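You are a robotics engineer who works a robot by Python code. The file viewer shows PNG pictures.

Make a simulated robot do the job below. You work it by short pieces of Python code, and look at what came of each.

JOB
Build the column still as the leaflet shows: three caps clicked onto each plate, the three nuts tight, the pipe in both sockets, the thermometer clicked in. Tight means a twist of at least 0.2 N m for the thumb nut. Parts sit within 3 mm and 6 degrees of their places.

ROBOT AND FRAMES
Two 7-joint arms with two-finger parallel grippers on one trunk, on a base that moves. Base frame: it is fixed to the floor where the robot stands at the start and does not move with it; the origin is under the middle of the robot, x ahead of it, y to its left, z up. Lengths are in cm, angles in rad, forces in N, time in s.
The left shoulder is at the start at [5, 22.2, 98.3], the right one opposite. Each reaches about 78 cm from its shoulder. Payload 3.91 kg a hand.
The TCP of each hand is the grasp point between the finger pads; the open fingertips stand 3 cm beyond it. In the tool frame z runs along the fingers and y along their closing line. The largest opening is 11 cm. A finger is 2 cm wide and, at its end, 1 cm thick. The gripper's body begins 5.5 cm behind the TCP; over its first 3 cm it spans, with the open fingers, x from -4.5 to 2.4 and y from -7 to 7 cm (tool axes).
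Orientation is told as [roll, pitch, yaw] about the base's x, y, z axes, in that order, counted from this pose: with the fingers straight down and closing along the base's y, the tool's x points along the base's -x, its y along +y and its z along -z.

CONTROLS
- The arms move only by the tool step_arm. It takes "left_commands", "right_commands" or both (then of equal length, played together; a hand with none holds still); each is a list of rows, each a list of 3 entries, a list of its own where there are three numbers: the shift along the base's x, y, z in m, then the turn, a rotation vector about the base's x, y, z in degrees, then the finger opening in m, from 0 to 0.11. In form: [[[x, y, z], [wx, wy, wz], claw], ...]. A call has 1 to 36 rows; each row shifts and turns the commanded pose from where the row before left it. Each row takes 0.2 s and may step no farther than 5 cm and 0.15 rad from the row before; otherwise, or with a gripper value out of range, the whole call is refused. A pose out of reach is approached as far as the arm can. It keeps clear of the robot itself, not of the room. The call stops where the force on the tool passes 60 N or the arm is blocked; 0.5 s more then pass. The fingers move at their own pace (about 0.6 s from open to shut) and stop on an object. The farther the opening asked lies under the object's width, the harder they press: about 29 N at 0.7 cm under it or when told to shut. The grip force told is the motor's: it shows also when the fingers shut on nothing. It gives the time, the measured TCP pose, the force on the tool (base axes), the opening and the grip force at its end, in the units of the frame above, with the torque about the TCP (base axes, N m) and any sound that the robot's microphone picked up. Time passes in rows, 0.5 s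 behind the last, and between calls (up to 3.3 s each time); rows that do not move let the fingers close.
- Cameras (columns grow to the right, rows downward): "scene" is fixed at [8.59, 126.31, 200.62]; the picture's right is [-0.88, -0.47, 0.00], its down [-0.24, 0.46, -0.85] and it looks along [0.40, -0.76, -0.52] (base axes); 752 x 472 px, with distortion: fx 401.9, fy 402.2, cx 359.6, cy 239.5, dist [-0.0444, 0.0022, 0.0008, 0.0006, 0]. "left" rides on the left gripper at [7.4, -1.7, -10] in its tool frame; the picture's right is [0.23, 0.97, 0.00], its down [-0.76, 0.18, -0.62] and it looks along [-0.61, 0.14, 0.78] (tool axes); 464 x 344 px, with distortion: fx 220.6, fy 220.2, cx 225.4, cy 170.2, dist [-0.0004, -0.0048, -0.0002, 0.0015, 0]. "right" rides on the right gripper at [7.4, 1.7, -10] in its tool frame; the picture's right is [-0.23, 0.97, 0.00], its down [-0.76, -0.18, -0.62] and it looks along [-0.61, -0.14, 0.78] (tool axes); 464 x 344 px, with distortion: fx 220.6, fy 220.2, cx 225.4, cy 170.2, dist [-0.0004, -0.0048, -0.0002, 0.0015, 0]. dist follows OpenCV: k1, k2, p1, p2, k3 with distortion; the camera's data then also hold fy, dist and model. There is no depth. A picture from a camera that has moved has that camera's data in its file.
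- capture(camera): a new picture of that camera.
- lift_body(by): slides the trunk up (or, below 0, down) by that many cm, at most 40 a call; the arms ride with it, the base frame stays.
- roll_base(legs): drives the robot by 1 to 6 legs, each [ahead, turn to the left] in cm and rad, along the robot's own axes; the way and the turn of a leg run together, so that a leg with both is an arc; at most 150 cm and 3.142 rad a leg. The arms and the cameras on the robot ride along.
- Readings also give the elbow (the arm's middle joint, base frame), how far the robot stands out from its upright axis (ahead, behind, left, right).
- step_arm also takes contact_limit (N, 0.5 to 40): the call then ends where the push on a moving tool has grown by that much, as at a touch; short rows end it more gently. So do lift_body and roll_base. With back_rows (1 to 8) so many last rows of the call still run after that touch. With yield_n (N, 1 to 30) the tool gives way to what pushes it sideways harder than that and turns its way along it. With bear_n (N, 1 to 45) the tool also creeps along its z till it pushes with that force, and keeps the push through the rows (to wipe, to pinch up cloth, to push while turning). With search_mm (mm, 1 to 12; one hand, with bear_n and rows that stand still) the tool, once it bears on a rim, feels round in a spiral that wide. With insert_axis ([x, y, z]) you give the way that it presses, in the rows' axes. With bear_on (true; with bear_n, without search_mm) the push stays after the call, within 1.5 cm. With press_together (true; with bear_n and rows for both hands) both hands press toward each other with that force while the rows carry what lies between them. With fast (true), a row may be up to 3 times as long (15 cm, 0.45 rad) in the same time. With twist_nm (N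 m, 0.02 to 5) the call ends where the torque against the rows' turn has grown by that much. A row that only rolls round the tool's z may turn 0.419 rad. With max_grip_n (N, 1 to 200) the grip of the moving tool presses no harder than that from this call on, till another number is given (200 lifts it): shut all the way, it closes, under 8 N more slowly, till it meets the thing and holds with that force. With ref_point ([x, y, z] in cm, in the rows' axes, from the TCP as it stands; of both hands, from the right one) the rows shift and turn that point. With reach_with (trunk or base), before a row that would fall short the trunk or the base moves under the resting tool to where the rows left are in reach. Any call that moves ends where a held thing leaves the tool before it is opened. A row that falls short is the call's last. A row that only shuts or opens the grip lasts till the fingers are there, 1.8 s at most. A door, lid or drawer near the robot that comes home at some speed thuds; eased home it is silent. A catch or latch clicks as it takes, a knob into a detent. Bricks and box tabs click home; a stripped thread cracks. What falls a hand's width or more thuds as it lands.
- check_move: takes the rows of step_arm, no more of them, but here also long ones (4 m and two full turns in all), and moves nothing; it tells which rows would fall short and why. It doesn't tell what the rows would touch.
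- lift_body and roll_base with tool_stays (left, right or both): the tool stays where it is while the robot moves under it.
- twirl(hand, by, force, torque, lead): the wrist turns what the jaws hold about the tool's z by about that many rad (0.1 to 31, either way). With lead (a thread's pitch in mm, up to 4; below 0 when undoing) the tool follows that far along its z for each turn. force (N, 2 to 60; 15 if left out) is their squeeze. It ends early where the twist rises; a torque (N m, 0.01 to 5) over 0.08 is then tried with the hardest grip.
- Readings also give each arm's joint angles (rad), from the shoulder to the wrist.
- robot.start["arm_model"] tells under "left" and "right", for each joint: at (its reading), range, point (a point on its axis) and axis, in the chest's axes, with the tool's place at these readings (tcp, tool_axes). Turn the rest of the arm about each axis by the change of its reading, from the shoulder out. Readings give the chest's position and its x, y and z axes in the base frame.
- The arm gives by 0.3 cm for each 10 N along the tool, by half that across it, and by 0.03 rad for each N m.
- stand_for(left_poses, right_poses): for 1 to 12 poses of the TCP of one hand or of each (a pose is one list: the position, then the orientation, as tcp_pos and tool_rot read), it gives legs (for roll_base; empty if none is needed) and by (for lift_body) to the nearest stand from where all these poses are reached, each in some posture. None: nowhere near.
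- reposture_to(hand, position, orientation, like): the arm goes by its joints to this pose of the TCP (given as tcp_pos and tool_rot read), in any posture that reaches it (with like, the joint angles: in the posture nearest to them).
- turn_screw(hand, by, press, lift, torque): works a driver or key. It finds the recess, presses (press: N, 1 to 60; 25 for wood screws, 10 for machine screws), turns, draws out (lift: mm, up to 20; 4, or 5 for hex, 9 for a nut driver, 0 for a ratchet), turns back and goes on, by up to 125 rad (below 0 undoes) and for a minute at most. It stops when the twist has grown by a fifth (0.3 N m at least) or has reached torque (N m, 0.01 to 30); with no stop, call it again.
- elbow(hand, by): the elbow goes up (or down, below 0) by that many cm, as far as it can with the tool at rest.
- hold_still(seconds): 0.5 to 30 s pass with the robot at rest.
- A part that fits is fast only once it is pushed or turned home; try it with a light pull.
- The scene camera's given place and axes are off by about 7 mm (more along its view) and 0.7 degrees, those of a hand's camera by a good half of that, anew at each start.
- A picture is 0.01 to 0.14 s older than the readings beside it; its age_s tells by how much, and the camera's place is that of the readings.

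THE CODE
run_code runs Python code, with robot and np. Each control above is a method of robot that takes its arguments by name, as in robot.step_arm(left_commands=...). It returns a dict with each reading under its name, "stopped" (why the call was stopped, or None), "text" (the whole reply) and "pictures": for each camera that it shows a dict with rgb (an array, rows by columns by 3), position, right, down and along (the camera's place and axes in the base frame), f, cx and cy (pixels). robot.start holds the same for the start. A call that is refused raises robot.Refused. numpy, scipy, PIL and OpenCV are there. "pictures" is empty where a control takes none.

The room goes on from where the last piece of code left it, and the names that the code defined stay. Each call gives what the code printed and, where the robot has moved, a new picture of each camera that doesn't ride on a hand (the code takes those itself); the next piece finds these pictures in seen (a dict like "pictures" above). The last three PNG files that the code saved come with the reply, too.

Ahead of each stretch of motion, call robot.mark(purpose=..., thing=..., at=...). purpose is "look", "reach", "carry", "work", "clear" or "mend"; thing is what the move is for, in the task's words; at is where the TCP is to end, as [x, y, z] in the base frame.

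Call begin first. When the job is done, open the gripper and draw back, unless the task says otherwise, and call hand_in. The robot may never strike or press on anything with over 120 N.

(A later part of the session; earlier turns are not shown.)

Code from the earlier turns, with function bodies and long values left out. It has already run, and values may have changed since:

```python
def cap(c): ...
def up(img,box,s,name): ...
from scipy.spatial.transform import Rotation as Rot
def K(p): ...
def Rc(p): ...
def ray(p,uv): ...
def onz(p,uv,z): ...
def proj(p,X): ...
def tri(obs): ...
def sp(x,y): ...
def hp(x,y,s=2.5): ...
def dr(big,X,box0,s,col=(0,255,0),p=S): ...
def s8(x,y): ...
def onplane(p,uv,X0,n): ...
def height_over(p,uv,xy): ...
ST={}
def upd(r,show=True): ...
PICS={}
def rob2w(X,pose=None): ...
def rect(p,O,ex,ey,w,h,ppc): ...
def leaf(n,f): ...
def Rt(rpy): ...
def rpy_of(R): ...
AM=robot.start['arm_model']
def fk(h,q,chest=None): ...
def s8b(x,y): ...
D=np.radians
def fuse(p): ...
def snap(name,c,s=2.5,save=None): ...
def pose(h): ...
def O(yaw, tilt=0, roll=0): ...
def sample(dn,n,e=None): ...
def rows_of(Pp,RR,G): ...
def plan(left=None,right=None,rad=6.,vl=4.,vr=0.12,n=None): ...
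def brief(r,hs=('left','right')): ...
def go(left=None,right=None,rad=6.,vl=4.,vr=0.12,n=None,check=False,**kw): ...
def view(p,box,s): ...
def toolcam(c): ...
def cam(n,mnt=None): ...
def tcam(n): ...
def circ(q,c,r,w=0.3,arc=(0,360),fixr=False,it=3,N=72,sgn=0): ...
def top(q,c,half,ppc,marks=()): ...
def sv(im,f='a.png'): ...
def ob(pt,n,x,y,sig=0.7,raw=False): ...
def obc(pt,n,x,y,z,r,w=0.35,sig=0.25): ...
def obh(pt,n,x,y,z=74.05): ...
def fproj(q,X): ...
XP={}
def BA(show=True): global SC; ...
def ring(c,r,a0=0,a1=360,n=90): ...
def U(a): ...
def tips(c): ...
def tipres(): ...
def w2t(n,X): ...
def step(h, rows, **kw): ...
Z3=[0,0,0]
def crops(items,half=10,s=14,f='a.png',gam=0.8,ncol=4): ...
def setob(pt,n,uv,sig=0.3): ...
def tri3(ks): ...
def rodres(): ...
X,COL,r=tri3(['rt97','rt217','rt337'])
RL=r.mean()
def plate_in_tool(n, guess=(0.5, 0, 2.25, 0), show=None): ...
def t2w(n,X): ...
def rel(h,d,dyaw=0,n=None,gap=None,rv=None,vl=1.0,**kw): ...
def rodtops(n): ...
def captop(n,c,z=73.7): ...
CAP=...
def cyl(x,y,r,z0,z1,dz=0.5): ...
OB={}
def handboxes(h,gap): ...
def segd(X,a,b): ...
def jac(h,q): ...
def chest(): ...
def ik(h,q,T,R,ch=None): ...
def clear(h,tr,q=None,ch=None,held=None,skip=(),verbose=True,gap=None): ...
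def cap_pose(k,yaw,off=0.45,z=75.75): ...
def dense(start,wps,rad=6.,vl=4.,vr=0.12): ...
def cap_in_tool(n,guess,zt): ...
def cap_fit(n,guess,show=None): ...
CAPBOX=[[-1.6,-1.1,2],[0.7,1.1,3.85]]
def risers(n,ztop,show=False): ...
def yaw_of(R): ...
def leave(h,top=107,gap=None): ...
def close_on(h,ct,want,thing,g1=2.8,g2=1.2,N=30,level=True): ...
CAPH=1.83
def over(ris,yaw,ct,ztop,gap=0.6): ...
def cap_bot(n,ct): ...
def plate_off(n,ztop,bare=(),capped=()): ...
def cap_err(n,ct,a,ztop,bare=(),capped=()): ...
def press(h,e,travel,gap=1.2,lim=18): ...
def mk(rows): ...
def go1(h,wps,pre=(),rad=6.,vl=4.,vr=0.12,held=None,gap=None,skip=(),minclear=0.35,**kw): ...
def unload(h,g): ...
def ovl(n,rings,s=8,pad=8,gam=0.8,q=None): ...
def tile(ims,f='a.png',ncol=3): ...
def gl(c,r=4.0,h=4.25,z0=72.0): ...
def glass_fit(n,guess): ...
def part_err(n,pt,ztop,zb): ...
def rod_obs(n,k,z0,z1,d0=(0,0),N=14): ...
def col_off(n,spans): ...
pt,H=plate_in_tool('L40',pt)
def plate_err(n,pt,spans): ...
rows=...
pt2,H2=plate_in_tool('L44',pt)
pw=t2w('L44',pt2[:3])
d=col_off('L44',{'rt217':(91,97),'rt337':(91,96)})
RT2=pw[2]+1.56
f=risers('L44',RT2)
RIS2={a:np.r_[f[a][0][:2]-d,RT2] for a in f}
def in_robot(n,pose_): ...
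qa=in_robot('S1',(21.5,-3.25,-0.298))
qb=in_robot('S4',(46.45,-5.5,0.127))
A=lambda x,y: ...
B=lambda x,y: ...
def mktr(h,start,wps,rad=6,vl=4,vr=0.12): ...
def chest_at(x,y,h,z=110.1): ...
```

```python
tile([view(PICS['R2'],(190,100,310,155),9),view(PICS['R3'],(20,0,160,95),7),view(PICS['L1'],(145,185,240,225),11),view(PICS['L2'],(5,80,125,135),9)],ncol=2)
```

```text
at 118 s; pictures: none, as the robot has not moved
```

View /workdir/runs/start0/a.png

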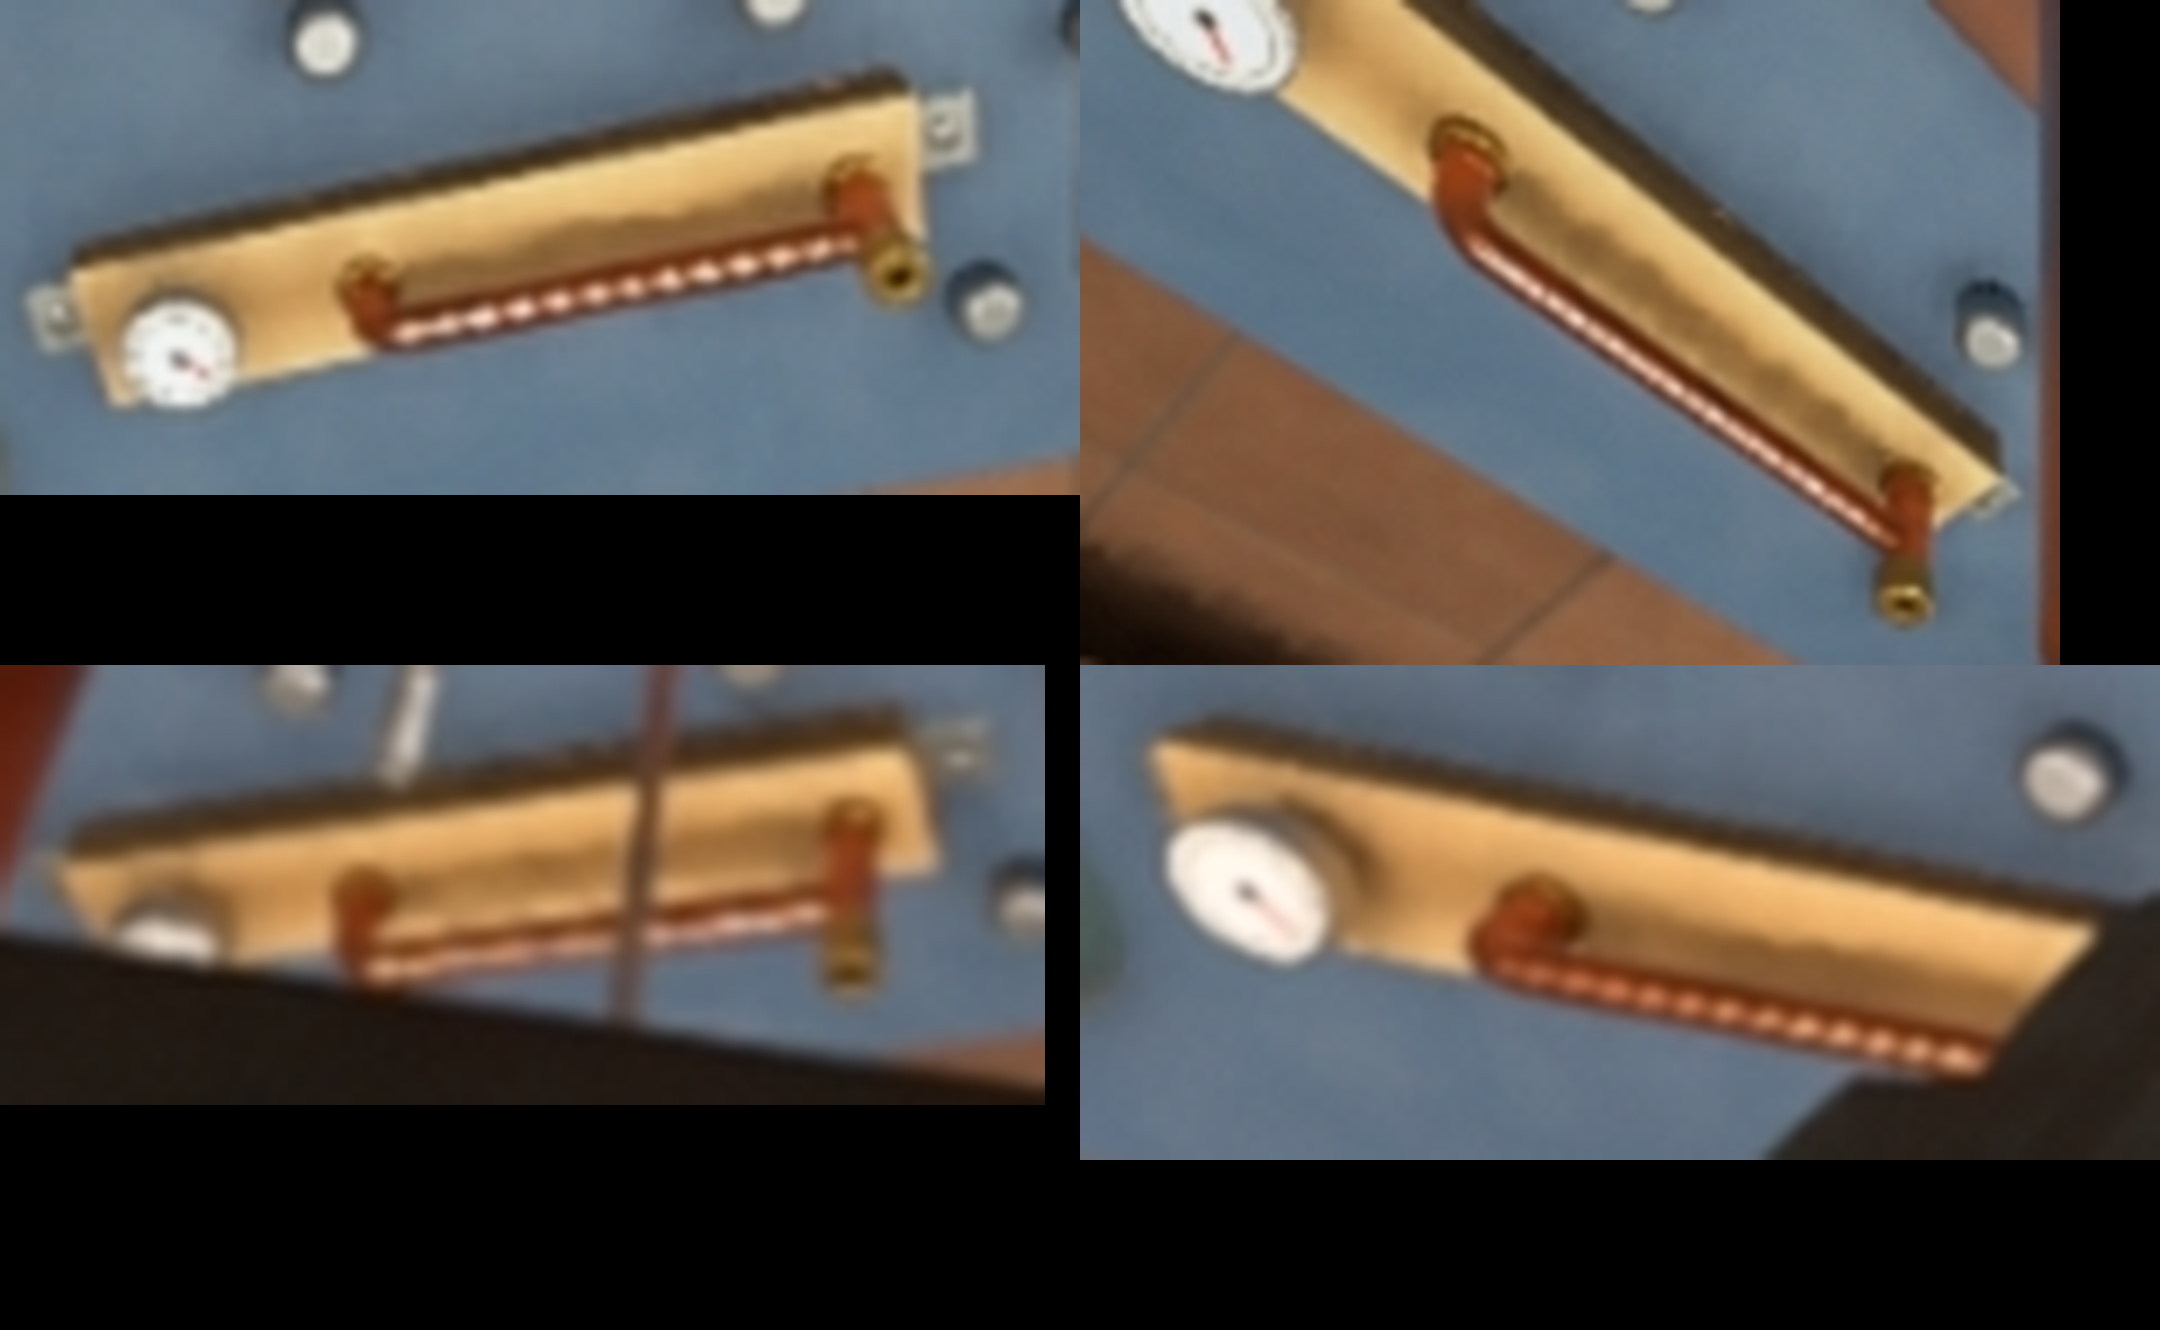

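```python
r2=lambda x,y:(190+x/9-.5,100+y/9-.5);r3=lambda x,y:(20+(x-1080)/7-.5,y/7-.5);l1=lambda x,y:(145+x/11-.5,185+(y-665)/11-.5);l2=lambda x,y:(5+(x-1080)/9-.5,80+(y-665)/9-.5)
def T3(*o): X,e=tri([(cam(n),uv) for n,uv in o]);return X.round(2),np.round(e,2)
print('socket',T3(('R2',r2(899,275)),('R3',r3(1905,603)),('L1',l1(851,972))))
print('legT',T3(('R2',r2(854,180)),('R3',r3(1907,478)),('L1',l1(853,818))))
print('legE',T3(('R2',r2(368,280)),('R3',r3(1467,143)),('L1',l1(362,888)),('L2',l2(1545,905))))
print('dial',T3(('R2',r2(179,359)),('R3',r3(1205,19)),('L2',l2(1248,892))))
print('rack c',T3(('R2',r2(917,94)),('R3',r3(2000,482)),('L1',l1(912,738))),T3(('R2',r2(72,273)),('L1',l1(57,868)),('L2',l2(1153,745))))
print('bend',T3(('R2',r2(405,333)),('R3',r3(1478,250)),('L1',l1(382,968)),('L2',l2(1505,962))),'tee',T3(('R2',r2(845,244)),('R3',r3(1885,532)),('L1',l1(822,908))))
```

```text
socket (array([105.6 ,  -3.6 ,  80.03]), array([0.07, 0.03, 0.07]))
legT (array([105.63,  -3.62,  74.13]), array([0.15, 0.11, 0.06]))
legE (array([107.39, -18.58,  74.22]), array([0.13, 0.08, 0.14, 0.07]))
dial (array([108.31, -24.45,  76.25]), array([0.07, 0.07, 0.06]))
rack c (array([103.15,  -1.69,  73.69]), array([0.11, 0.18, 0.11])) (array([106.24, -27.71,  74.01]), array([0.06, 0.06, 0.07]))
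bend (array([107.46, -17.6 ,  77.43]), array([0.11, 0.18, 0.13, 0.19])) tee (array([105.83,  -4.49,  77.43]), array([0.04, 0.04, 0.07]))
at 118 s; pictures: none, as the robot has not moved
```

```python
OB['pipe']=(np.vstack([np.linspace([105.6,-3.6,74],[105.6,-3.6,79.3],12),np.linspace([105.6,-3.6,76.9],[107.45,-18.55,76.9],20)]),0.85)
OB['rack']=(np.array([np.array([103.1,-1.7,73.9])+U(-82.5)*a+U(7.5)*b for a in np.linspace(0,26.2,40) for b in np.linspace(0,4.4,6)]),0)
OB['thermo']=cyl(108.3,-24.45,1.9,74,76.3)
CAP.update({6:[99.8,-19.02],7:[94.85,-27.45],8:[98.55,-37.52],9:[93.45,-41.5]})
th=-42;ch=chest_at(46.4,-5.45,0.127+D(th));q=np.array(ST['left_joint angles'])
for f_ in np.linspace(0,1,8): q,e=ik('left',q,np.array([82.2,-3.05,106]),O(97.5),chest_at(46.4,-5.45,0.127+D(th)*f_))
print(q.round(2),fk('left',q,ch)[2][[1,3]].round(1))
for k,yaw in((5,97.5),(5,60),(5,37),(4,37),(4,0),(6,-22),(6,0),(6,-45)):
    tg=cap_pose(k,yaw);tr=mktr('left',(np.array([82.2,-3.05,106]),O(97.5 if k!=6 else -22),4),[(np.r_[tg[:2],108],O(yaw),4),(tg,O(yaw),4)])
    q1=q
    if k==6:
        for y in np.linspace(97.5,-22,9): q1,_=ik('left',q1,np.array([82.2,-3.05,106]),O(y),ch)
    print(k,yaw,end=' ');clear('left',tr,q1,ch)
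```

```text
[ 2.2   1.12 -1.63  2.3  -1.02  1.76  0.39] [[ 63.2  10.  110.1]
 [ 87.7  24.5 118.6]]
5 97.5 left clear {'rack': (0.8, 14), 'pipe': (1.1, 14), 'boiler': (1.7, 14), 'rt337': (3.1, 2), 'rt217': (3.9, 0), 'rt97': (5.4, 0)} ikerr 0.0002 q [ 1.49  0.94 -1.98  1.64 -1.66  1.11 -0.1 ] elbow [ 91.8  18.  107.8]
5 60 left clear {'rack': (1.1, 15), 'boiler': (1.3, 15), 'pipe': (1.4, 15), 'rt337': (3.0, 2), 'rt217': (3.9, 0), 'rt97': (5.3, 0), 'stack': (5.9, 12)} ikerr 0.0001 q [ 1.46  0.95 -1.93  1.65 -1.68  1.13 -0.75] elbow [ 91.6  18.4 107.2]
5 37 left clear {'boiler': (2.0, 18), 'rack': (2.0, 18), 'pipe': (2.1, 18), 'rt337': (3.0, 3), 'rt217': (3.9, 0), 'rt97': (5.3, 0)} ikerr 0.0002 q [ 1.43  0.96 -1.9   1.66 -1.7   1.14 -1.15] elbow [ 91.5  18.7 106.9]
4 37 left clear {'rack': (3.3, 19), 'rt337': (3.4, 2), 'pipe': (3.8, 19), 'rt217': (3.9, 0), 'rt97': (4.8, 2), 'leaflet/arm': (5.8, 19)} ikerr 0.0001 q [ 1.4   0.98 -1.85  1.21 -1.51  1.15 -1.66] elbow [ 91.3  19.2 106.5]
4 0 left clear {'rack': (1.8, 24), 'pipe': (2.2, 24), 'rt337': (3.3, 2), 'rt217': (3.9, 0), 'rt97': (4.6, 3), 'leaflet/arm': (5.6, 24)} ikerr 0.0001 q [ 1.38  0.99 -1.82  1.22 -1.53  1.16 -2.31] elbow [ 91.2  19.5 106.3]
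6 -22 left clear {'cond': (1.9, 15), 'rt97/arm': (2.6, 15), 'rt337': (3.0, 2), 'rt337/arm': (3.0, 15), 'rt97': (3.3, 0), 'rack': (3.5, 15), 'rt217': (3.7, 0), 'pipe': (4.0, 15), 'boiler': (4.9, 15)} ikerr 0.0001 q [ 1.36  0.58 -1.75  1.32 -1.68  1.24 -2.14] elbow [ 92.3   7.5 104.2]
6 0 left clear {'cond': (2.6, 15), 'rt97/arm': (2.7, 15), 'rt337/arm': (2.9, 15), 'rt337': (3.0, 2), 'rt97': (3.3, 0), 'rt217': (3.7, 0), 'pipe': (4.5, 15), 'rack': (4.6, 15), 'thermo': (5.7, 15)} ikerr 0.0002 q [ 1.38  0.57 -1.78  1.31 -1.66  1.23 -1.76] elbow [ 92.4   7.2 104.6]
6 -45 left clear {'rt97/arm': (2.5, 15), 'rack': (2.6, 15), 'rt337': (3.0, 2), 'rt337/arm': (3.0, 15), 'rt97': (3.3, 0), 'pipe': (3.4, 15), 'rt217': (3.7, 0), 'boiler': (4.1, 15), 'cond': (4.3, 4)} ikerr 0.0001 q [ 1.34  0.58 -1.72  1.32 -1.7   1.26 -2.55] elbow [ 92.2   7.7 103.8]
at 118 s; pictures: none, as the robot has not moved
```

```python
T_,R_=pose('left')
robot.mark(purpose='clear',thing='second plate',at=[84,-3,106])
go1('left',[(T_+[0,0,3],O(98),10.2),(np.r_[T_[:2],102],O(98),4.5),([84.5,-2.5,106],O(90),4)],skip=('stack',))
robot.mark(purpose='reach',thing='fourth cap',at=[99.3,-6.4,75.8])
r=upd(robot.roll_base(legs=[[0,float(D(-42))]],tool_stays='left'),False);brief(r);print(r['robot x, y, heading'])
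snap('L45','left');snap('R45','right')
```

```text
left clear {'rt97': (0.6, 0), 'rt217': (0.8, 3), 'rt337': (0.9, 3), 'cond': (2.9, 3), 'boiler': (3.8, 0), 'rt97/arm': (5.9, 0)} ikerr 0.0001 q [ 1.99  0.2  -1.57  1.6  -1.15  1.64 -0.28] elbow [ 74.8  24.5 122.2]
t 120.4 stopped: None
  left [84.41, -2.53, 106.34] [ 0.4 -0.2 89.8] F [-0.2, 0.1, 0.0] M [0.0, -0.01, -0.01] gap 4.03 grip 0.1 elb [74.73, 24.25, 122.04] q [1.986, 0.195, -1.555, 1.595, -1.154, 1.66, -0.279]
  > left joints allow a turn about the tool's z of: [2.793, -3.84]
  chest [46.36, -5.37, 110.06]
t 123.0 stopped: stopped in leg 1: the robot was blocked (the scanner: something stands in the base's way); the commanded pose is now the measured one
  left [84.42, -2.52, 106.31] [ 0.4 -0.2 89.7] F [-0.1, 0.2, -1.3] M [0.01, -0.01, -0.03] gap 4.03 grip 0.0 elb [75.5, 24.6, 122.01] q [1.988, 0.223, -1.557, 1.618, -1.154, 1.66, -0.267]
  right [76.55, -24.48, 116.57] [  0.1 -29.9  74.5] F [0.4, 0.1, -0.2] M [-0.01, 0.0, 0.0] gap 11.02 grip 0.1 elb [71.47, -51.05, 109.91] q [1.447, 1.066, -0.386, 2.15, -0.942, 1.932, -3.002]
  > stops so far: 1
  > stopped in leg 1: the robot was blocked (the scanner: something stands in the base's way); the commanded pose is now the measured one
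  chest [46.36, -5.37, 110.06]
[46.58, -5.29, 0.105]
at 123 s; pictures: scene, l.png, r.png
```

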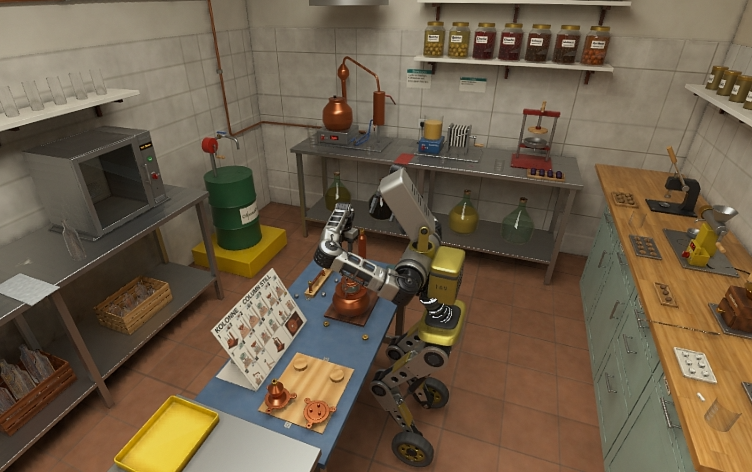

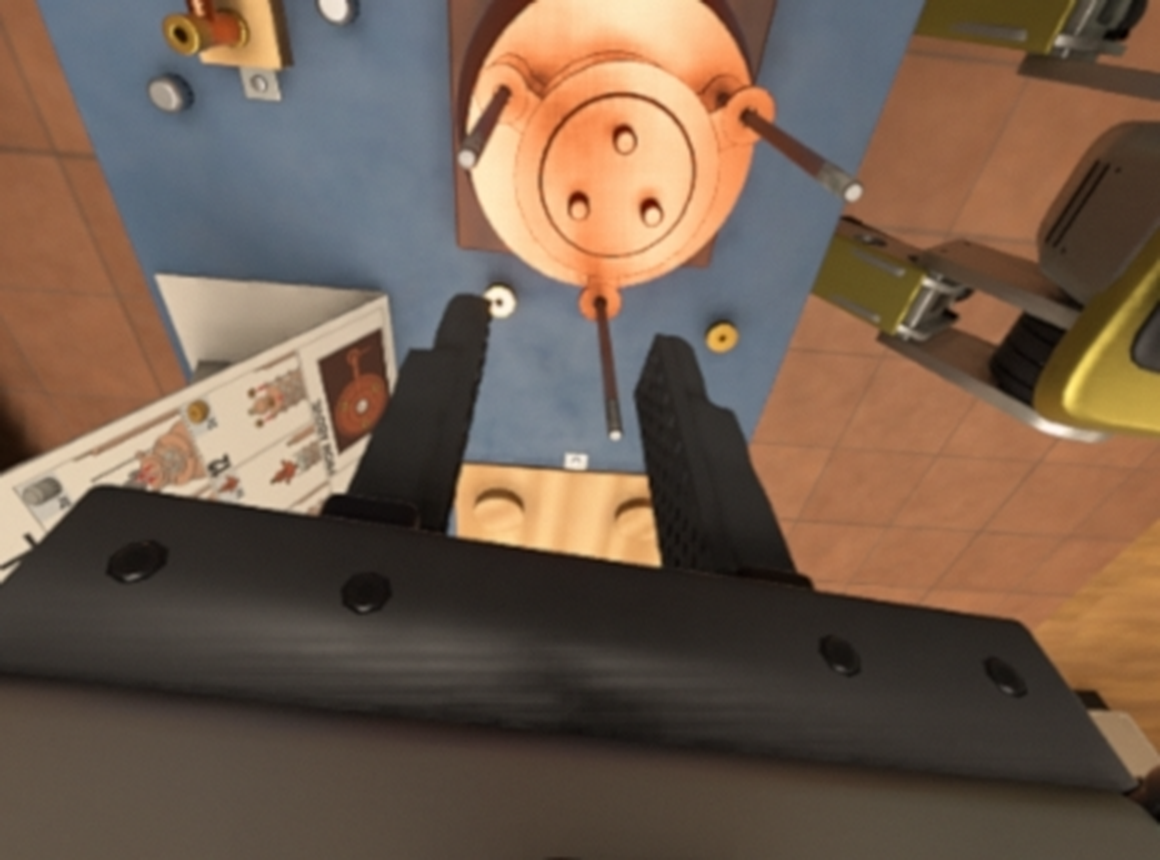

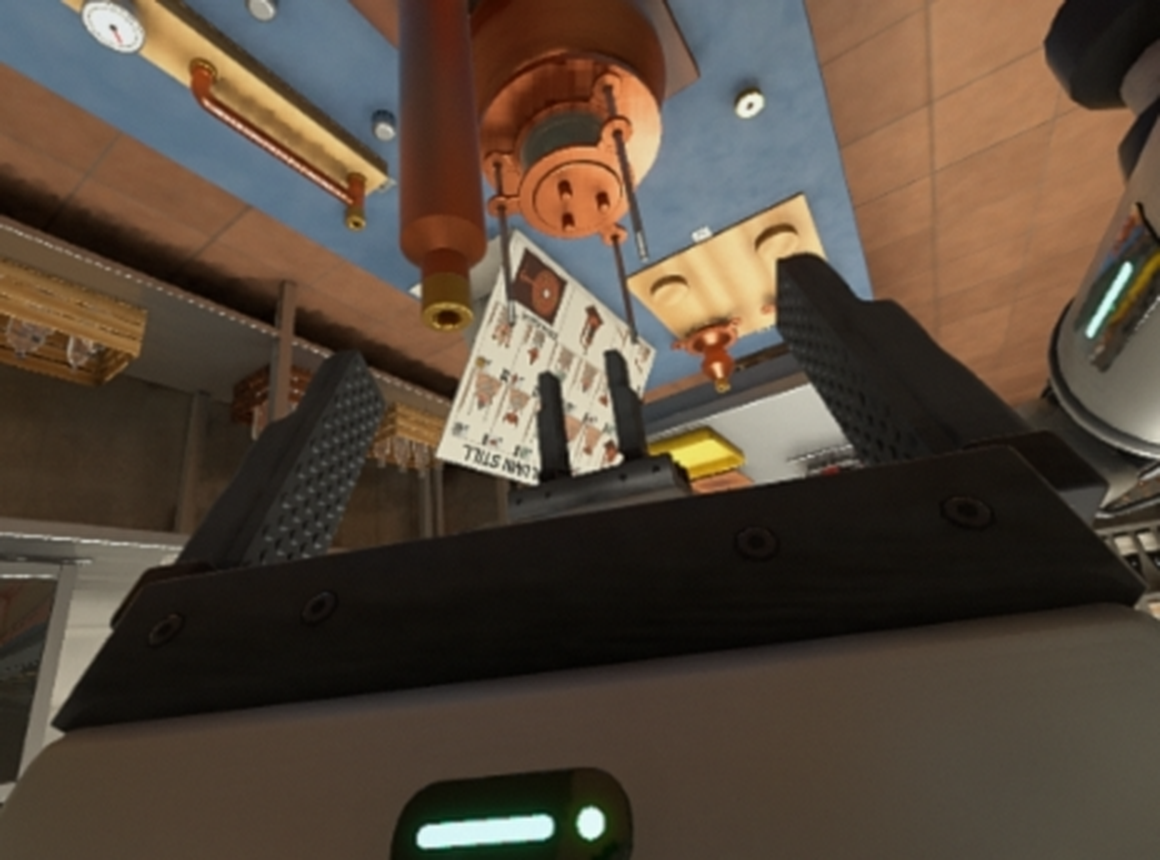

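```python
Tr,Rr_=pose('right');q=np.array(ST['right_joint angles']);cur=(Tr,Rr_,11.)
def sim(h,cur,q,wps,label='',**kw):
    tr=mktr(h,cur,wps);print(label,len(tr[0])-1,end=' ');q=clear(h,tr,q,**kw);return (tr[0][-1],tr[1][-1].as_matrix(),tr[2][-1]),q
def capcycle(h,cur,q,k,ypick,ris,yplace,zt,first=False):
    tg=cap_pose(k,ypick)
    w=([([88,-31,112],O(40,12),6)] if first else [(np.r_[cur[0][:2],108],cur[1],3),([94,-8,108],cur[1],4)])+[(np.r_[tg[:2]+[1,-1],100],O(ypick),4),(tg+[0,0,7],O(ypick),4),(tg,O(ypick),4)]
    cur,q=sim(h,cur,q,w,f'pick{k}')
    t2=over(RIS2[ris],yplace,np.array([-0.42,0,2.]),zt,-1.15)
    w=[(tg+[0,0,9],O(ypick),2.2),([96,-22,110],O((ypick+yplace)/2),2.2),([92,-8,109],O(yplace),2.2),(np.r_[t2[:2],109],O(yplace),2.2),(t2,O(yplace),2.2)]
    return sim(h,cur,q,w,f'place{k}',skip=('stack',))
cur,q=capcycle('right',cur,q,7,-22.5,37.5,-22.5,RT2,True)
cur,q=capcycle('right',cur,q,8,-80,157.5,-142.5,RT2)
cur,q=capcycle('right',cur,q,9,-80,277.5,-22.5,RT2)
```

```text
pick7 24 right clear {'cond': (0.4, 23)} ikerr 0.0002 q [ 1.06  0.88 -1.36  1.6  -1.9   1.4  -1.93] elbow [ 73.8 -46.7 100.4]
place7 22 right clear {'cond/arm': (-1.7, 21), 'cond': (0.0, 6), 'rt337': (0.6, 20), 'rt97': (0.9, 21), 'rt217': (1.0, 21)} ikerr 0.0002 q [ 1.54  0.3  -1.46  1.83 -1.57  1.68 -1.12] elbow [ 83.2 -30.9 109.5]
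pick8 25 right clear {'cond/arm': (-1.7, 0), 'rt337': (0.6, 0), 'rt97': (0.9, 1), 'rt217': (1.0, 1), 'stack': (1.3, 0), 'cond': (5.5, 11)} ikerr 0.0001 q [ 1.19  0.96 -1.51  1.34 -1.73  1.28 -1.25] elbow [ 73.3 -48.3 103.3]
place8 24 right clear {'cond/arm': (-0.7, 23), 'rt217': (0.7, 23), 'rt97': (0.8, 22), 'rt337': (0.9, 23)} ikerr 0.0001 q [ 1.6   0.32 -1.51  1.93 -1.52  1.62  1.06] elbow [ 83.1 -31.3 111. ]
pick9 26 right clear {'cond/arm': (-0.7, 0), 'rt217': (0.7, 1), 'rt97': (0.8, 0), 'rt337': (0.9, 1), 'stack': (1.3, 0), 'cond': (3.4, 12)} ikerr 0.0001 q [ 1.17  1.17 -1.55  1.54 -1.72  1.22 -1.25] elbow [ 68.7 -52.2 104.9]
place9 24 right clear {'cond/arm': (-1.4, 23), 'rt337': (0.6, 22), 'rt217': (0.9, 23), 'rt97': (1.0, 23), 'cond': (4.4, 20)} ikerr 0.0001 q [ 1.53  0.41 -1.45  1.96 -1.56  1.69 -1.09] elbow [ 82.6 -34.  109.3]
at 123 s; pictures: none, as the robot has not moved
```

```python
def raise_elbow(h,q,by,ch=None):
    q=np.array(q,float);T,R,pts=fk(h,q,ch);z0=pts[3,2];lo,hi=np.array(AM[h]['range']).T
    for i in range(400):
        J=jac(h,q)[2];n=np.linalg.svd(J)[2][-1];z=fk(h,q,ch)[2][3,2]
        if (z-z0)*np.sign(by)>=abs(by): break
        if (fk(h,q+n*0.01,ch)[2][3,2]-z)*by<0: n=-n
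        q2,_=ik(h,q+n*0.02,T,R,ch)
        if (fk(h,q2,ch)[2][3,2]-z)*np.sign(by)<0.01: break
        q=q2
    return q
def capcycle(h,cur,q,k,ypick,ris,yplace,zt,first=False,up_=0):
    tg=cap_pose(k,ypick)
    w=([([88,-31,112],O(40,12),6)] if first else [(np.r_[cur[0][:2],108],cur[1],3),([94,-8,108],cur[1],4),([97,-22,106],O((yaw_of(cur[1])+ypick)/2),4)])+[(np.r_[tg[:2]+[1,-1],98],O(ypick),4),(tg+[0,0,7],O(ypick),4),(tg,O(ypick),4)]
    cur,q=sim(h,cur,q,w,f'pick{k}')
    t2=over(RIS2[ris],yplace,np.array([-0.42,0,2.]),zt,-1.15)
    w=[(tg+[0,0,9],O(ypick),2.2),([97,-24,108],O((ypick+yplace)/2),2.2),([93,-8,109],O(yplace),2.2),(np.r_[t2[:2],109],O(yplace),2.2),(t2,O(yplace),2.2)]
    return sim(h,cur,q,w,f'place{k}',skip=('stack',))
for by in(12,18):
    q=raise_elbow('right',ST['right_joint angles'],by);print(by,q.round(2),fk('right',q)[2][3].round(1));cur=(Tr,Rr_,11.)
    cur,q=capcycle('right',cur,q,9,-22.5,37.5,-22.5,RT2,True)
    cur,q=capcycle('right',cur,q,8,-80,157.5,-142.5,RT2)
    cur,q=capcycle('right',cur,q,7,-142.5,277.5,-142.5,RT2)
```

```text
12 [ 1.45  1.07 -0.4   2.15 -0.94  1.92 -3.01] [ 71.2 -51.1 110.2]
pick9 24 right clear {'cond': (5.9, 5)} ikerr 0.0002 q [ 1.    1.17 -1.32  1.55 -1.79  1.29 -2.27] elbow [ 67.7 -52.3 103.3]
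place9 24 right clear {'cond/arm': (-2.2, 23), 'rt337': (0.6, 22), 'rt97': (0.9, 23), 'rt217': (1.0, 23), 'cond': (4.0, 9)} ikerr 0.0001 q [ 1.51  0.3  -1.42  1.83 -1.59  1.71 -1.12] elbow [ 83.2 -30.8 108.7]
pick8 24 right clear {'cond/arm': (-2.2, 0), 'rt337': (0.6, 0), 'rt97': (0.9, 1), 'rt217': (1.0, 1), 'stack': (1.3, 0)} ikerr 0.0001 q [ 1.16  0.96 -1.46  1.34 -1.75  1.3  -1.26] elbow [ 73.1 -48.3 102.8]
place8 24 right clear {'cond/arm': (-1.5, 23), 'rt217': (0.7, 23), 'rt97': (0.8, 22), 'rt337': (0.9, 23)} ikerr 0.0001 q [ 1.55  0.31 -1.46  1.93 -1.56  1.68  1.07] elbow [ 83.2 -31.2 109.6]
pick7 22 right clear {'cond/arm': (-1.5, 0), 'rt217': (0.7, 1), 'rt97': (0.8, 0), 'rt337': (0.9, 1), 'stack': (1.3, 0), 'cond': (5.0, 20)} ikerr 0.0001 q [ 1.17  0.87 -1.51  1.57 -1.83  1.33  0.17] elbow [ 74.9 -46.3 102.2]
place7 22 right clear {'cond/arm': (-1.5, 21), 'rt217': (0.7, 21), 'rt337': (0.8, 20), 'rt97': (0.9, 20), 'cond': (4.4, 18)} ikerr 0.0001 q [ 1.53  0.4  -1.44  1.93 -1.57  1.69  0.98] elbow [ 82.6 -33.9 109.1]
18 [ 1.45  1.07 -0.4   2.15 -0.94  1.92 -3.01] [ 71.2 -51.1 110.2]
pick9 24 right clear {'cond': (5.9, 5)} ikerr 0.0002 q [ 1.    1.17 -1.32  1.55 -1.79  1.29 -2.27] elbow [ 67.7 -52.3 103.3]
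place9 24 right clear {'cond/arm': (-2.2, 23), 'rt337': (0.6, 22), 'rt97': (0.9, 23), 'rt217': (1.0, 23), 'cond': (4.0, 9)} ikerr 0.0001 q [ 1.51  0.3  -1.42  1.83 -1.59  1.71 -1.12] elbow [ 83.2 -30.8 108.7]
pick8 24 right clear {'cond/arm': (-2.2, 0), 'rt337': (0.6, 0), 'rt97': (0.9, 1), 'rt217': (1.0, 1), 'stack': (1.3, 0)} ikerr 0.0001 q [ 1.16  0.96 -1.46  1.34 -1.75  1.3  -1.26] elbow [ 73.1 -48.3 102.8]
place8 24 right clear {'cond/arm': (-1.5, 23), 'rt217': (0.7, 23), 'rt97': (0.8, 22), 'rt337': (0.9, 23)} ikerr 0.0001 q [ 1.55  0.31 -1.46  1.93 -1.56  1.68  1.07] elbow [ 83.2 -31.2 109.6]
pick7 22 right clear {'cond/arm': (-1.5, 0), 'rt217': (0.7, 1), 'rt97': (0.8, 0), 'rt337': (0.9, 1), 'stack': (1.3, 0), 'cond': (5.0, 20)} ikerr 0.0001 q [ 1.17  0.87 -1.51  1.57 -1.83  1.33  0.17] elbow [ 74.9 -46.3 102.2]
place7 22 right clear {'cond/arm': (-1.5, 21), 'rt217': (0.7, 21), 'rt337': (0.8, 20), 'rt97': (0.9, 20), 'cond': (4.4, 18)} ikerr 0.0001 q [ 1.53  0.4  -1.44  1.93 -1.57  1.69  0.98] elbow [ 82.6 -33.9 109.1]
at 123 s; pictures: none, as the robot has not moved
```

```python
def capcycle(h,cur,q,k,ypick,ris,yplace,zt,first=False,up_=0):
    tg=cap_pose(k,ypick)
    w=([([88,-33,108],O(30,12),6)] if first else [(np.r_[cur[0][:2],108],cur[1],3),([94,-8,108],cur[1],4),([97,-22,106],O((yaw_of(cur[1])+ypick)/2),4),(np.r_[tg[:2]+[1,-1],98],O(ypick),4)])+[(tg+[0,0,7],O(ypick),4),(tg,O(ypick),4)]
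    cur,q=sim(h,cur,q,w,f'pick{k}')
    if up_: q=raise_elbow(h,q,up_);print('   raised',q.round(2),fk(h,q)[2][3].round(1))
    t2=over(RIS2[ris],yplace,np.array([-0.42,0,2.]),zt,-1.15)
    w=[(tg+[0,0,9],O(ypick),2.2),([97,-24,108],O((ypick+yplace)/2),2.2),([93,-8,109],O(yplace),2.2),(np.r_[t2[:2],109],O(yplace),2.2),(t2,O(yplace),2.2)]
    return sim(h,cur,q,w,f'place{k}',skip=('stack',))
for by in(10,15):
    q=np.array(ST['right_joint angles']);cur=(Tr,Rr_,11.)
    cur,q=capcycle('right',cur,q,9,-22.5,37.5,-22.5,RT2,True,by)
    cur,q=capcycle('right',cur,q,8,-80,157.5,-142.5,RT2)
    cur,q=capcycle('right',cur,q,7,-142.5,277.5,-142.5,RT2)
```

```text
pick9 20 right clear {'cond': (5.9, 6)} ikerr 0.0002 q [ 0.76  1.13 -0.99  1.55 -1.89  1.39 -2.3 ] elbow [ 66.8 -51.9 100.5]
   raised [ 1.69  1.1  -2.27  1.55 -1.49  0.98 -2.25] [ 71.  -51.2 110.6]
place9 24 right clear {'rt337': (0.6, 22), 'rt97': (0.9, 23), 'rt217': (1.0, 23), 'cond': (4.0, 9), 'cond/arm': (5.5, 23)} ikerr 0.0001 q [ 2.06  0.22 -2.01  1.83 -1.15  1.17 -1.23] elbow [ 80.3 -28.9 123.2]
pick8 24 right clear {'rt337': (0.6, 0), 'rt97': (0.9, 1), 'rt217': (1.0, 1), 'stack': (1.3, 0), 'cond/arm': (5.5, 0)} ikerr 0.0001 q [ 1.68  0.85 -2.32  1.34 -1.31  0.95 -1.27] elbow [ 76.4 -46.2 111. ]
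place8 24 right clear {'rt217': (0.7, 23), 'rt97': (0.8, 22), 'rt337': (0.9, 23)} ikerr 0.0001 q [ 2.3   0.1  -2.22  1.93 -0.92  0.92  0.8 ] elbow [ 76.6 -25.9 129. ]
pick7 22 right clear {'rt217': (0.7, 1), 'rt97': (0.8, 0), 'rt337': (0.9, 1), 'stack': (1.3, 0), 'cond': (5.0, 20)} ikerr 0.0001 q [ 1.8   0.66 -2.48  1.57 -1.32  0.82  0.17] elbow [ 79.3 -41.6 114.1]
place7 22 right clear {'rt217': (0.7, 21), 'rt337': (0.8, 20), 'rt97': (0.9, 20), 'cond': (4.4, 18)} ikerr 0.0001 q [ 2.29  0.19 -2.25  1.93 -0.96  0.95  0.74] elbow [ 77.  -28.6 128.5]
pick9 20 right clear {'cond': (5.9, 6)} ikerr 0.0002 q [ 0.76  1.13 -0.99  1.55 -1.89  1.39 -2.3 ] elbow [ 66.8 -51.9 100.5]
   raised [ 1.87  1.   -2.57  1.55 -1.33  0.85 -2.27] [ 72.7 -49.6 113.5]
place9 24 right clear {'rt337': (0.6, 22), 'rt97': (0.9, 23), 'rt217': (1.0, 23), 'cond': (4.0, 9)} ikerr 0.0001 q [ 2.26  0.1  -2.22  1.83 -0.92  0.97 -1.36] elbow [ 77.4 -25.9 128. ]
pick8 24 right clear {'rt337': (0.6, 0), 'rt97': (0.9, 1), 'rt217': (1.0, 1), 'stack': (1.3, 0)} ikerr 0.0002 q [ 1.79  0.76 -2.55  1.34 -1.12  0.84 -1.33] elbow [ 77.6 -44.4 113.3]
place8 24 right clear {'rt217': (0.7, 23), 'rt97': (0.8, 22), 'rt337': (0.9, 23)} ikerr 0.0002 q [ 2.49 -0.07 -2.4   1.93 -0.57  0.74  0.54] elbow [ 72.3 -21.5 132.6]
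pick7 22 right clear {'rt217': (0.7, 1), 'rt97': (0.8, 0), 'rt337': (0.9, 1), 'stack': (1.3, 0), 'cond': (5.0, 20)} ikerr 0.0001 q [ 1.84  0.61 -2.57  1.57 -1.24  0.76  0.15] elbow [ 79.7 -40.5 115.1]
place7 22 right clear {'rt217': (0.7, 21), 'rt337': (0.8, 20), 'rt97': (0.9, 20), 'cond': (4.4, 18)} ikerr 0.0001 q [ 2.34  0.14 -2.31  1.93 -0.87  0.89  0.68] elbow [ 76.  -27.3 129.8]
at 123 s; pictures: none, as the robot has not moved
```

```python
cB=XP['B0']-RL*U(-22.5);print(cB)
tgB=cB+0.45*U(97.5);tgB[2]=84
tg=cap_pose(9,-22.5)
Lw=[([80,14,106],O(95),8),([68,46,98],O(97.5),11),(tgB,O(97.5),11)]
Rw=[([88,-33,108],O(30,12),6),(tg+[0,0,7],O(-22.5),4)]
tr=go(left=Lw,right=Rw,check=True);clear('left',tr['left']);clear('right',tr['right'])
```

```text
[65.23370449 52.97998284 74.53756433]
20 rows: every row is in reach
left clear {'rt97': (2.8, 2), 'rt337': (3.5, 0), 'rt217': (5.8, 0), 'dome': (5.9, 19)} ikerr 0.0002 q [ 1.82  1.93 -1.96  1.77 -1.69  1.43 -1.68] elbow [ 38.   44.8 107.2]
right clear {'cond': (5.9, 6)} ikerr 0.0001 q [ 0.86  1.19 -0.93  1.65 -1.82  1.55 -2.27] elbow [ 66.6 -52.8 102.8]
at 123 s; pictures: scene
```

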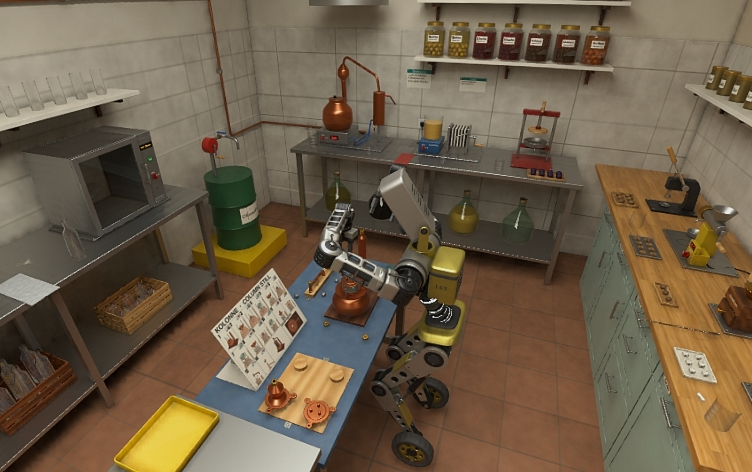

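```python
robot.mark(purpose='reach',thing='fourth cap',at=tg.tolist())
go(left=Lw,right=Rw)
snap('R46','right',save=False)
r=upd(robot.elbow(hand='right',by=12),False);brief(r,('right',))
snap('R47','right');snap('L46','left')
for n in('R46','R47'):
    print(n,PICS[n]['T'].round(2),[(k,captop(n,np.array(CAP[k]),73.75)[0].round(2),round(captop(n,np.array(CAP[k]),73.75)[1],2)) for k in(8,9)])
```

```text
t 128.3 stopped: None
  left [65.07, 53.31, 84.13] [ 0.1  0.1 97.6] F [-0.6, -0.1, -0.2] M [0.0, -0.03, -0.01] gap 10.74 grip 0.0 elb [38.09, 44.83, 107.33] q [1.778, 1.927, -1.925, 1.773, -1.672, 1.431, -1.676]
  right [93.15, -41.27, 82.76] [ -0.3  -0.1 -22.4] F [-0.1, -0.1, -0.6] M [0.01, -0.01, 0.02] gap 4.0 grip 0.0 elb [67.01, -53.2, 104.38] q [1.037, 1.225, -1.159, 1.649, -1.756, 1.492, -2.25]
  > left joints allow a turn about the tool's z of: [1.222, -4.712]
  > right joints allow a turn about the tool's z of: [5.236, -0.698]
  > stops so far: 1
  chest [46.41, -5.43, 109.72]
t 130.5 stopped: None
  right [93.14, -41.27, 82.77] [ -0.3  -0.1 -22.4] F [0.5, 0.0, -0.5] M [-0.01, 0.0, -0.01] gap 4.0 grip 0.1 elb [69.76, -51.4, 114.96] q [2.049, 1.11, -2.496, 1.649, -1.384, 1.079, -2.25]
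  > stops so far: 1
  chest [46.33, -5.36, 109.89]
R46 [ 93.14 -41.26  82.77] [(8, array([ 98.69, -37.52,  73.75]), np.float64(0.81)), (9, array([ 93.63, -41.56,  73.75]), np.float64(0.8))]
R47 [ 93.14 -41.26  82.78] [(8, array([ 98.69, -37.52,  73.75]), np.float64(0.81)), (9, array([ 93.62, -41.56,  73.75]), np.float64(0.8))]
at 131 s; pictures: scene, r.png, l.png
```

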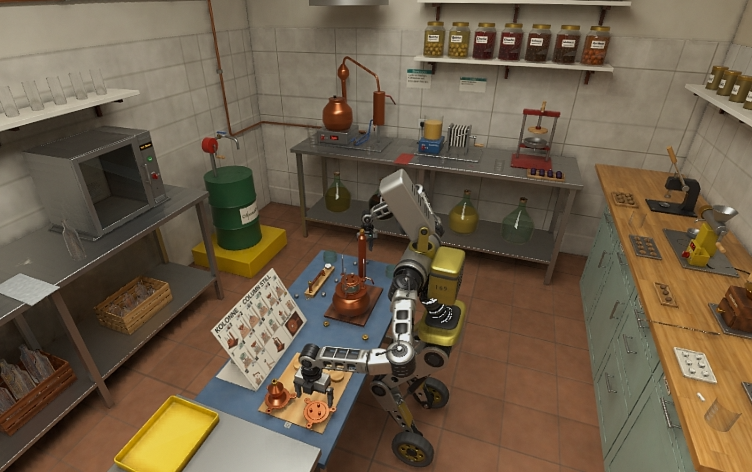

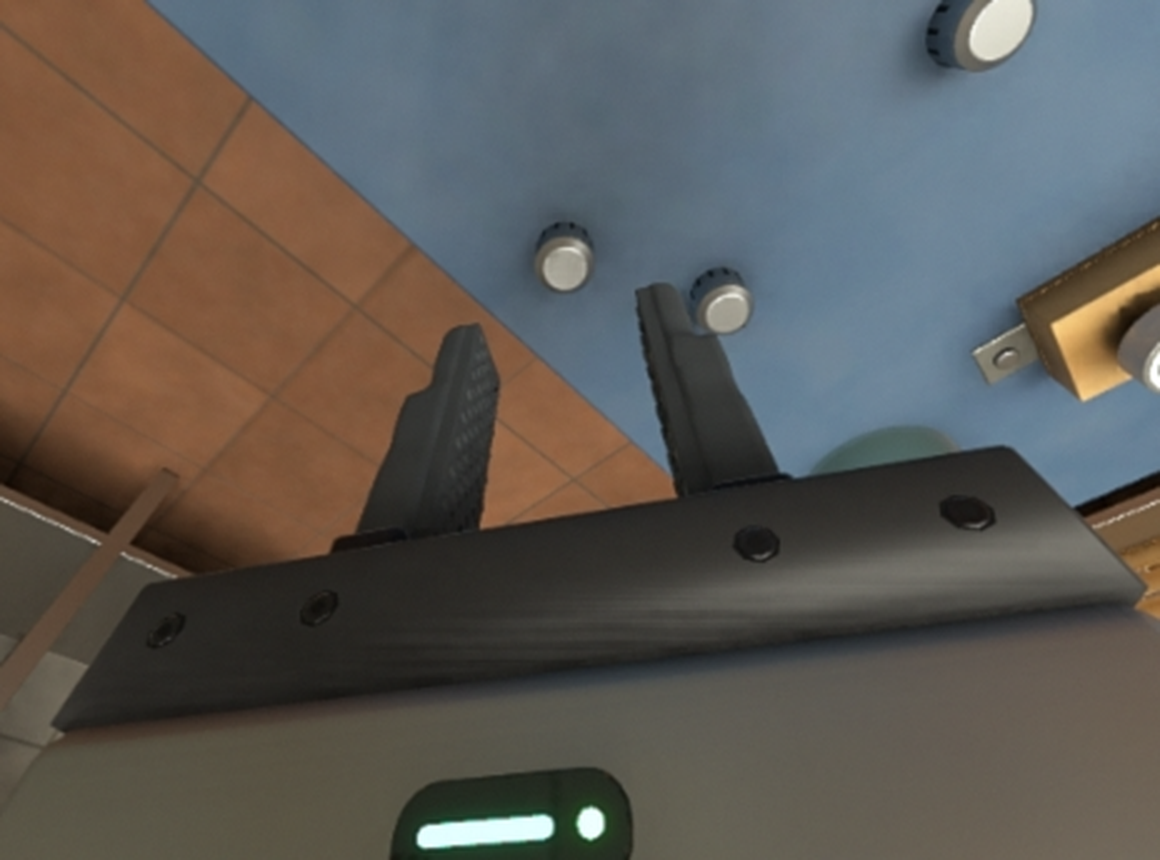

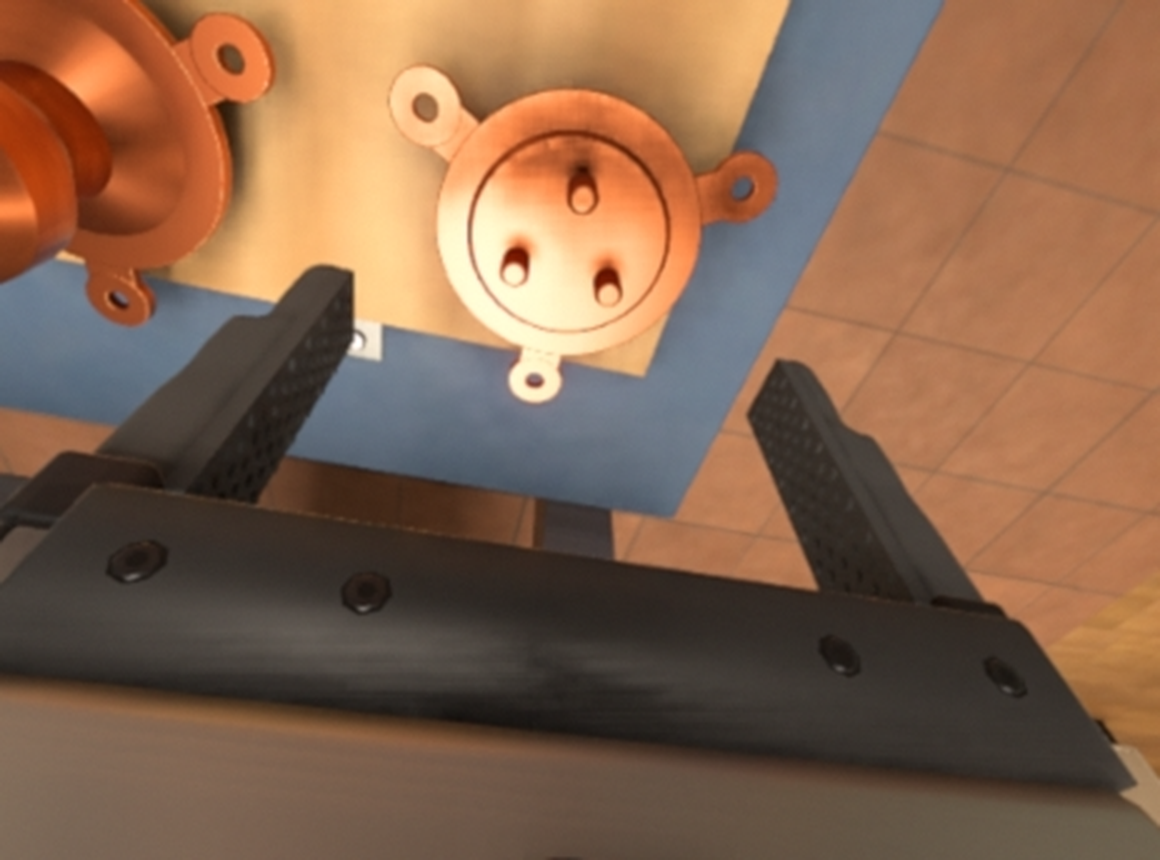

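```python
CAP.update({8:[98.69,-37.52],9:[93.62,-41.56]})
def cap_bot(n,ct):
    q=tcam(n);arc=(-65,45) if PICS[n]['cam']=='left' else (-45,65)
    f=circ(q,[ct[0],ct[1],ct[2]+CAPH],1.1,0.25,arc=arc,fixr=True,sgn=0,N=40);return f[0],f[2]
def cap_meas(n,guess):
    q=tcam(n);f=circ(q,guess,0.82,0.3);f=circ(q,f[0],f[1],0.12);b,eb=cap_bot(n,f[0])
    wt=1/(f[2]+0.3*abs(f[1]-0.805))**2;wb=1/(eb+0.002)**2;c=(f[0][:2]*wt+b[:2]*wb)/(wt+wb)
    print(' cap top',f[0].round(3),round(f[1],3),round(f[2],3),'bot',b.round(3),round(eb,3));return np.r_[c,guess[2]]
tg=cap_pose(9,-22.5,z=75.7)
go1('right',[(tg,O(-22.5),4)],vl=2)
p=snap('R48','right',save=False);ct=cap_meas('R48',np.array([-0.45,0,p['T'][2]-73.75]))
close_on('right',ct,[-0.42,0,1.95],'fourth cap')
p=snap('R49','right');ct=cap_meas('R49',np.array([-0.42,0,p['T'][2]-73.75]));print(ct)
tg=over(RIS2[37.5],-22.5,ct,RT2);T_,R_=pose('right')
L=[(T_+[0,0,9],O(-22.5)),([98,-26,108],O(-22.5)),([94,-7,109],O(-22.5)),(np.r_[tg[:2],109],O(-22.5)),(np.r_[tg[:2],97.0],O(-22.5))]
cm,tr=plan(right=L[:-1]+[(tg-[0,0,1.8],O(-22.5))],rad=7);clear('right',tr['right'],held=CAPBOX,gap=2.2,skip=('stack',));print(tr['right'][0].round(1).tolist())
```

```text
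right clear {} ikerr 0.0001 q [ 1.83  1.03 -2.49  1.54 -1.37  0.89 -2.27] elbow [ 72.3 -50.  112.6]
t 134.4 stopped: None
  right [93.1, -41.51, 75.71] [  0.3   0.1 -22.7] F [-1.0, -0.2, -0.1] M [-0.01, -0.05, -0.02] gap 4.0 grip 0.0 elb [70.78, -51.49, 109.68] q [1.688, 1.121, -2.231, 1.548, -1.492, 1.016, -2.258]
  > right joints allow a turn about the tool's z of: [5.236, -0.698]
  > stops so far: 1
  chest [46.45, -5.51, 109.18]
 cap top [-0.471  0.027  1.989] 0.793 0.009 bot [-0.4    0.02   3.819] 0.011
t 135.3 stopped: None
  right [93.34, -41.38, 75.77] [  0.1  -0.1 -22.5] F [-0.8, 0.4, -0.4] M [-0.01, 0.03, 0.0] gap 2.08 grip 25.2 elb [70.78, -51.49, 109.68] q [1.691, 1.122, -2.231, 1.555, -1.499, 1.019, -2.248]
  > left_mean force: [-0.34, -0.13, -0.03]
  > right_mean force: [0.09, 0.35, 0.31]
  > right joints allow a turn about the tool's z of: [5.236, -0.698]
  > stops so far: 1
  chest [46.46, -5.51, 109.15]
 cap top [-0.42  -0.032  2.016] 0.801 0.019 bot [-0.337 -0.024  3.846] 0.011
[-0.36286914 -0.02648905  2.01558355]
right clear {'rt337': (0.6, 23), 'rt97': (0.9, 22), 'rt217': (1.0, 22), 'cond/arm': (5.0, 23), 'cond': (5.4, 8)} ikerr 0.0001 q [ 2.05  0.23 -1.98  1.83 -1.16  1.2  -1.22] elbow [ 80.5 -29.3 122.1]
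[[93.4, -41.4, 75.8], [93.4, -41.4, 76.9], [93.4, -41.4, 79.1], [93.5, -41.0, 82.4], [93.8, -39.9, 86.1], [94.3, -38.2, 89.5], [95.0, -36.1, 92.8], [95.6, -34.0, 95.9], [96.2, -31.9, 99.1], [96.9, -29.7, 102.3], [97.3, -27.2, 105.2], [97.3, -23.9, 107.3], [96.8, -20.2, 108.3], [96.0, -16.4, 108.5], [95.2, -12.7, 108.7], [93.7, -9.1, 108.9], [91.2, -6.1, 109.0], [87.8, -4.2, 108.9], [84.8, -2.8, 107.2], [83.6, -2.3, 103.6], [83.5, -2.2, 99.8], [83.5, -2.2, 97.0], [83.5, -2.2, 95.2], [83.5, -2.2, 94.1], [83.5, -2.2, 93.6]]
at 135 s; pictures: scene, r.png
```

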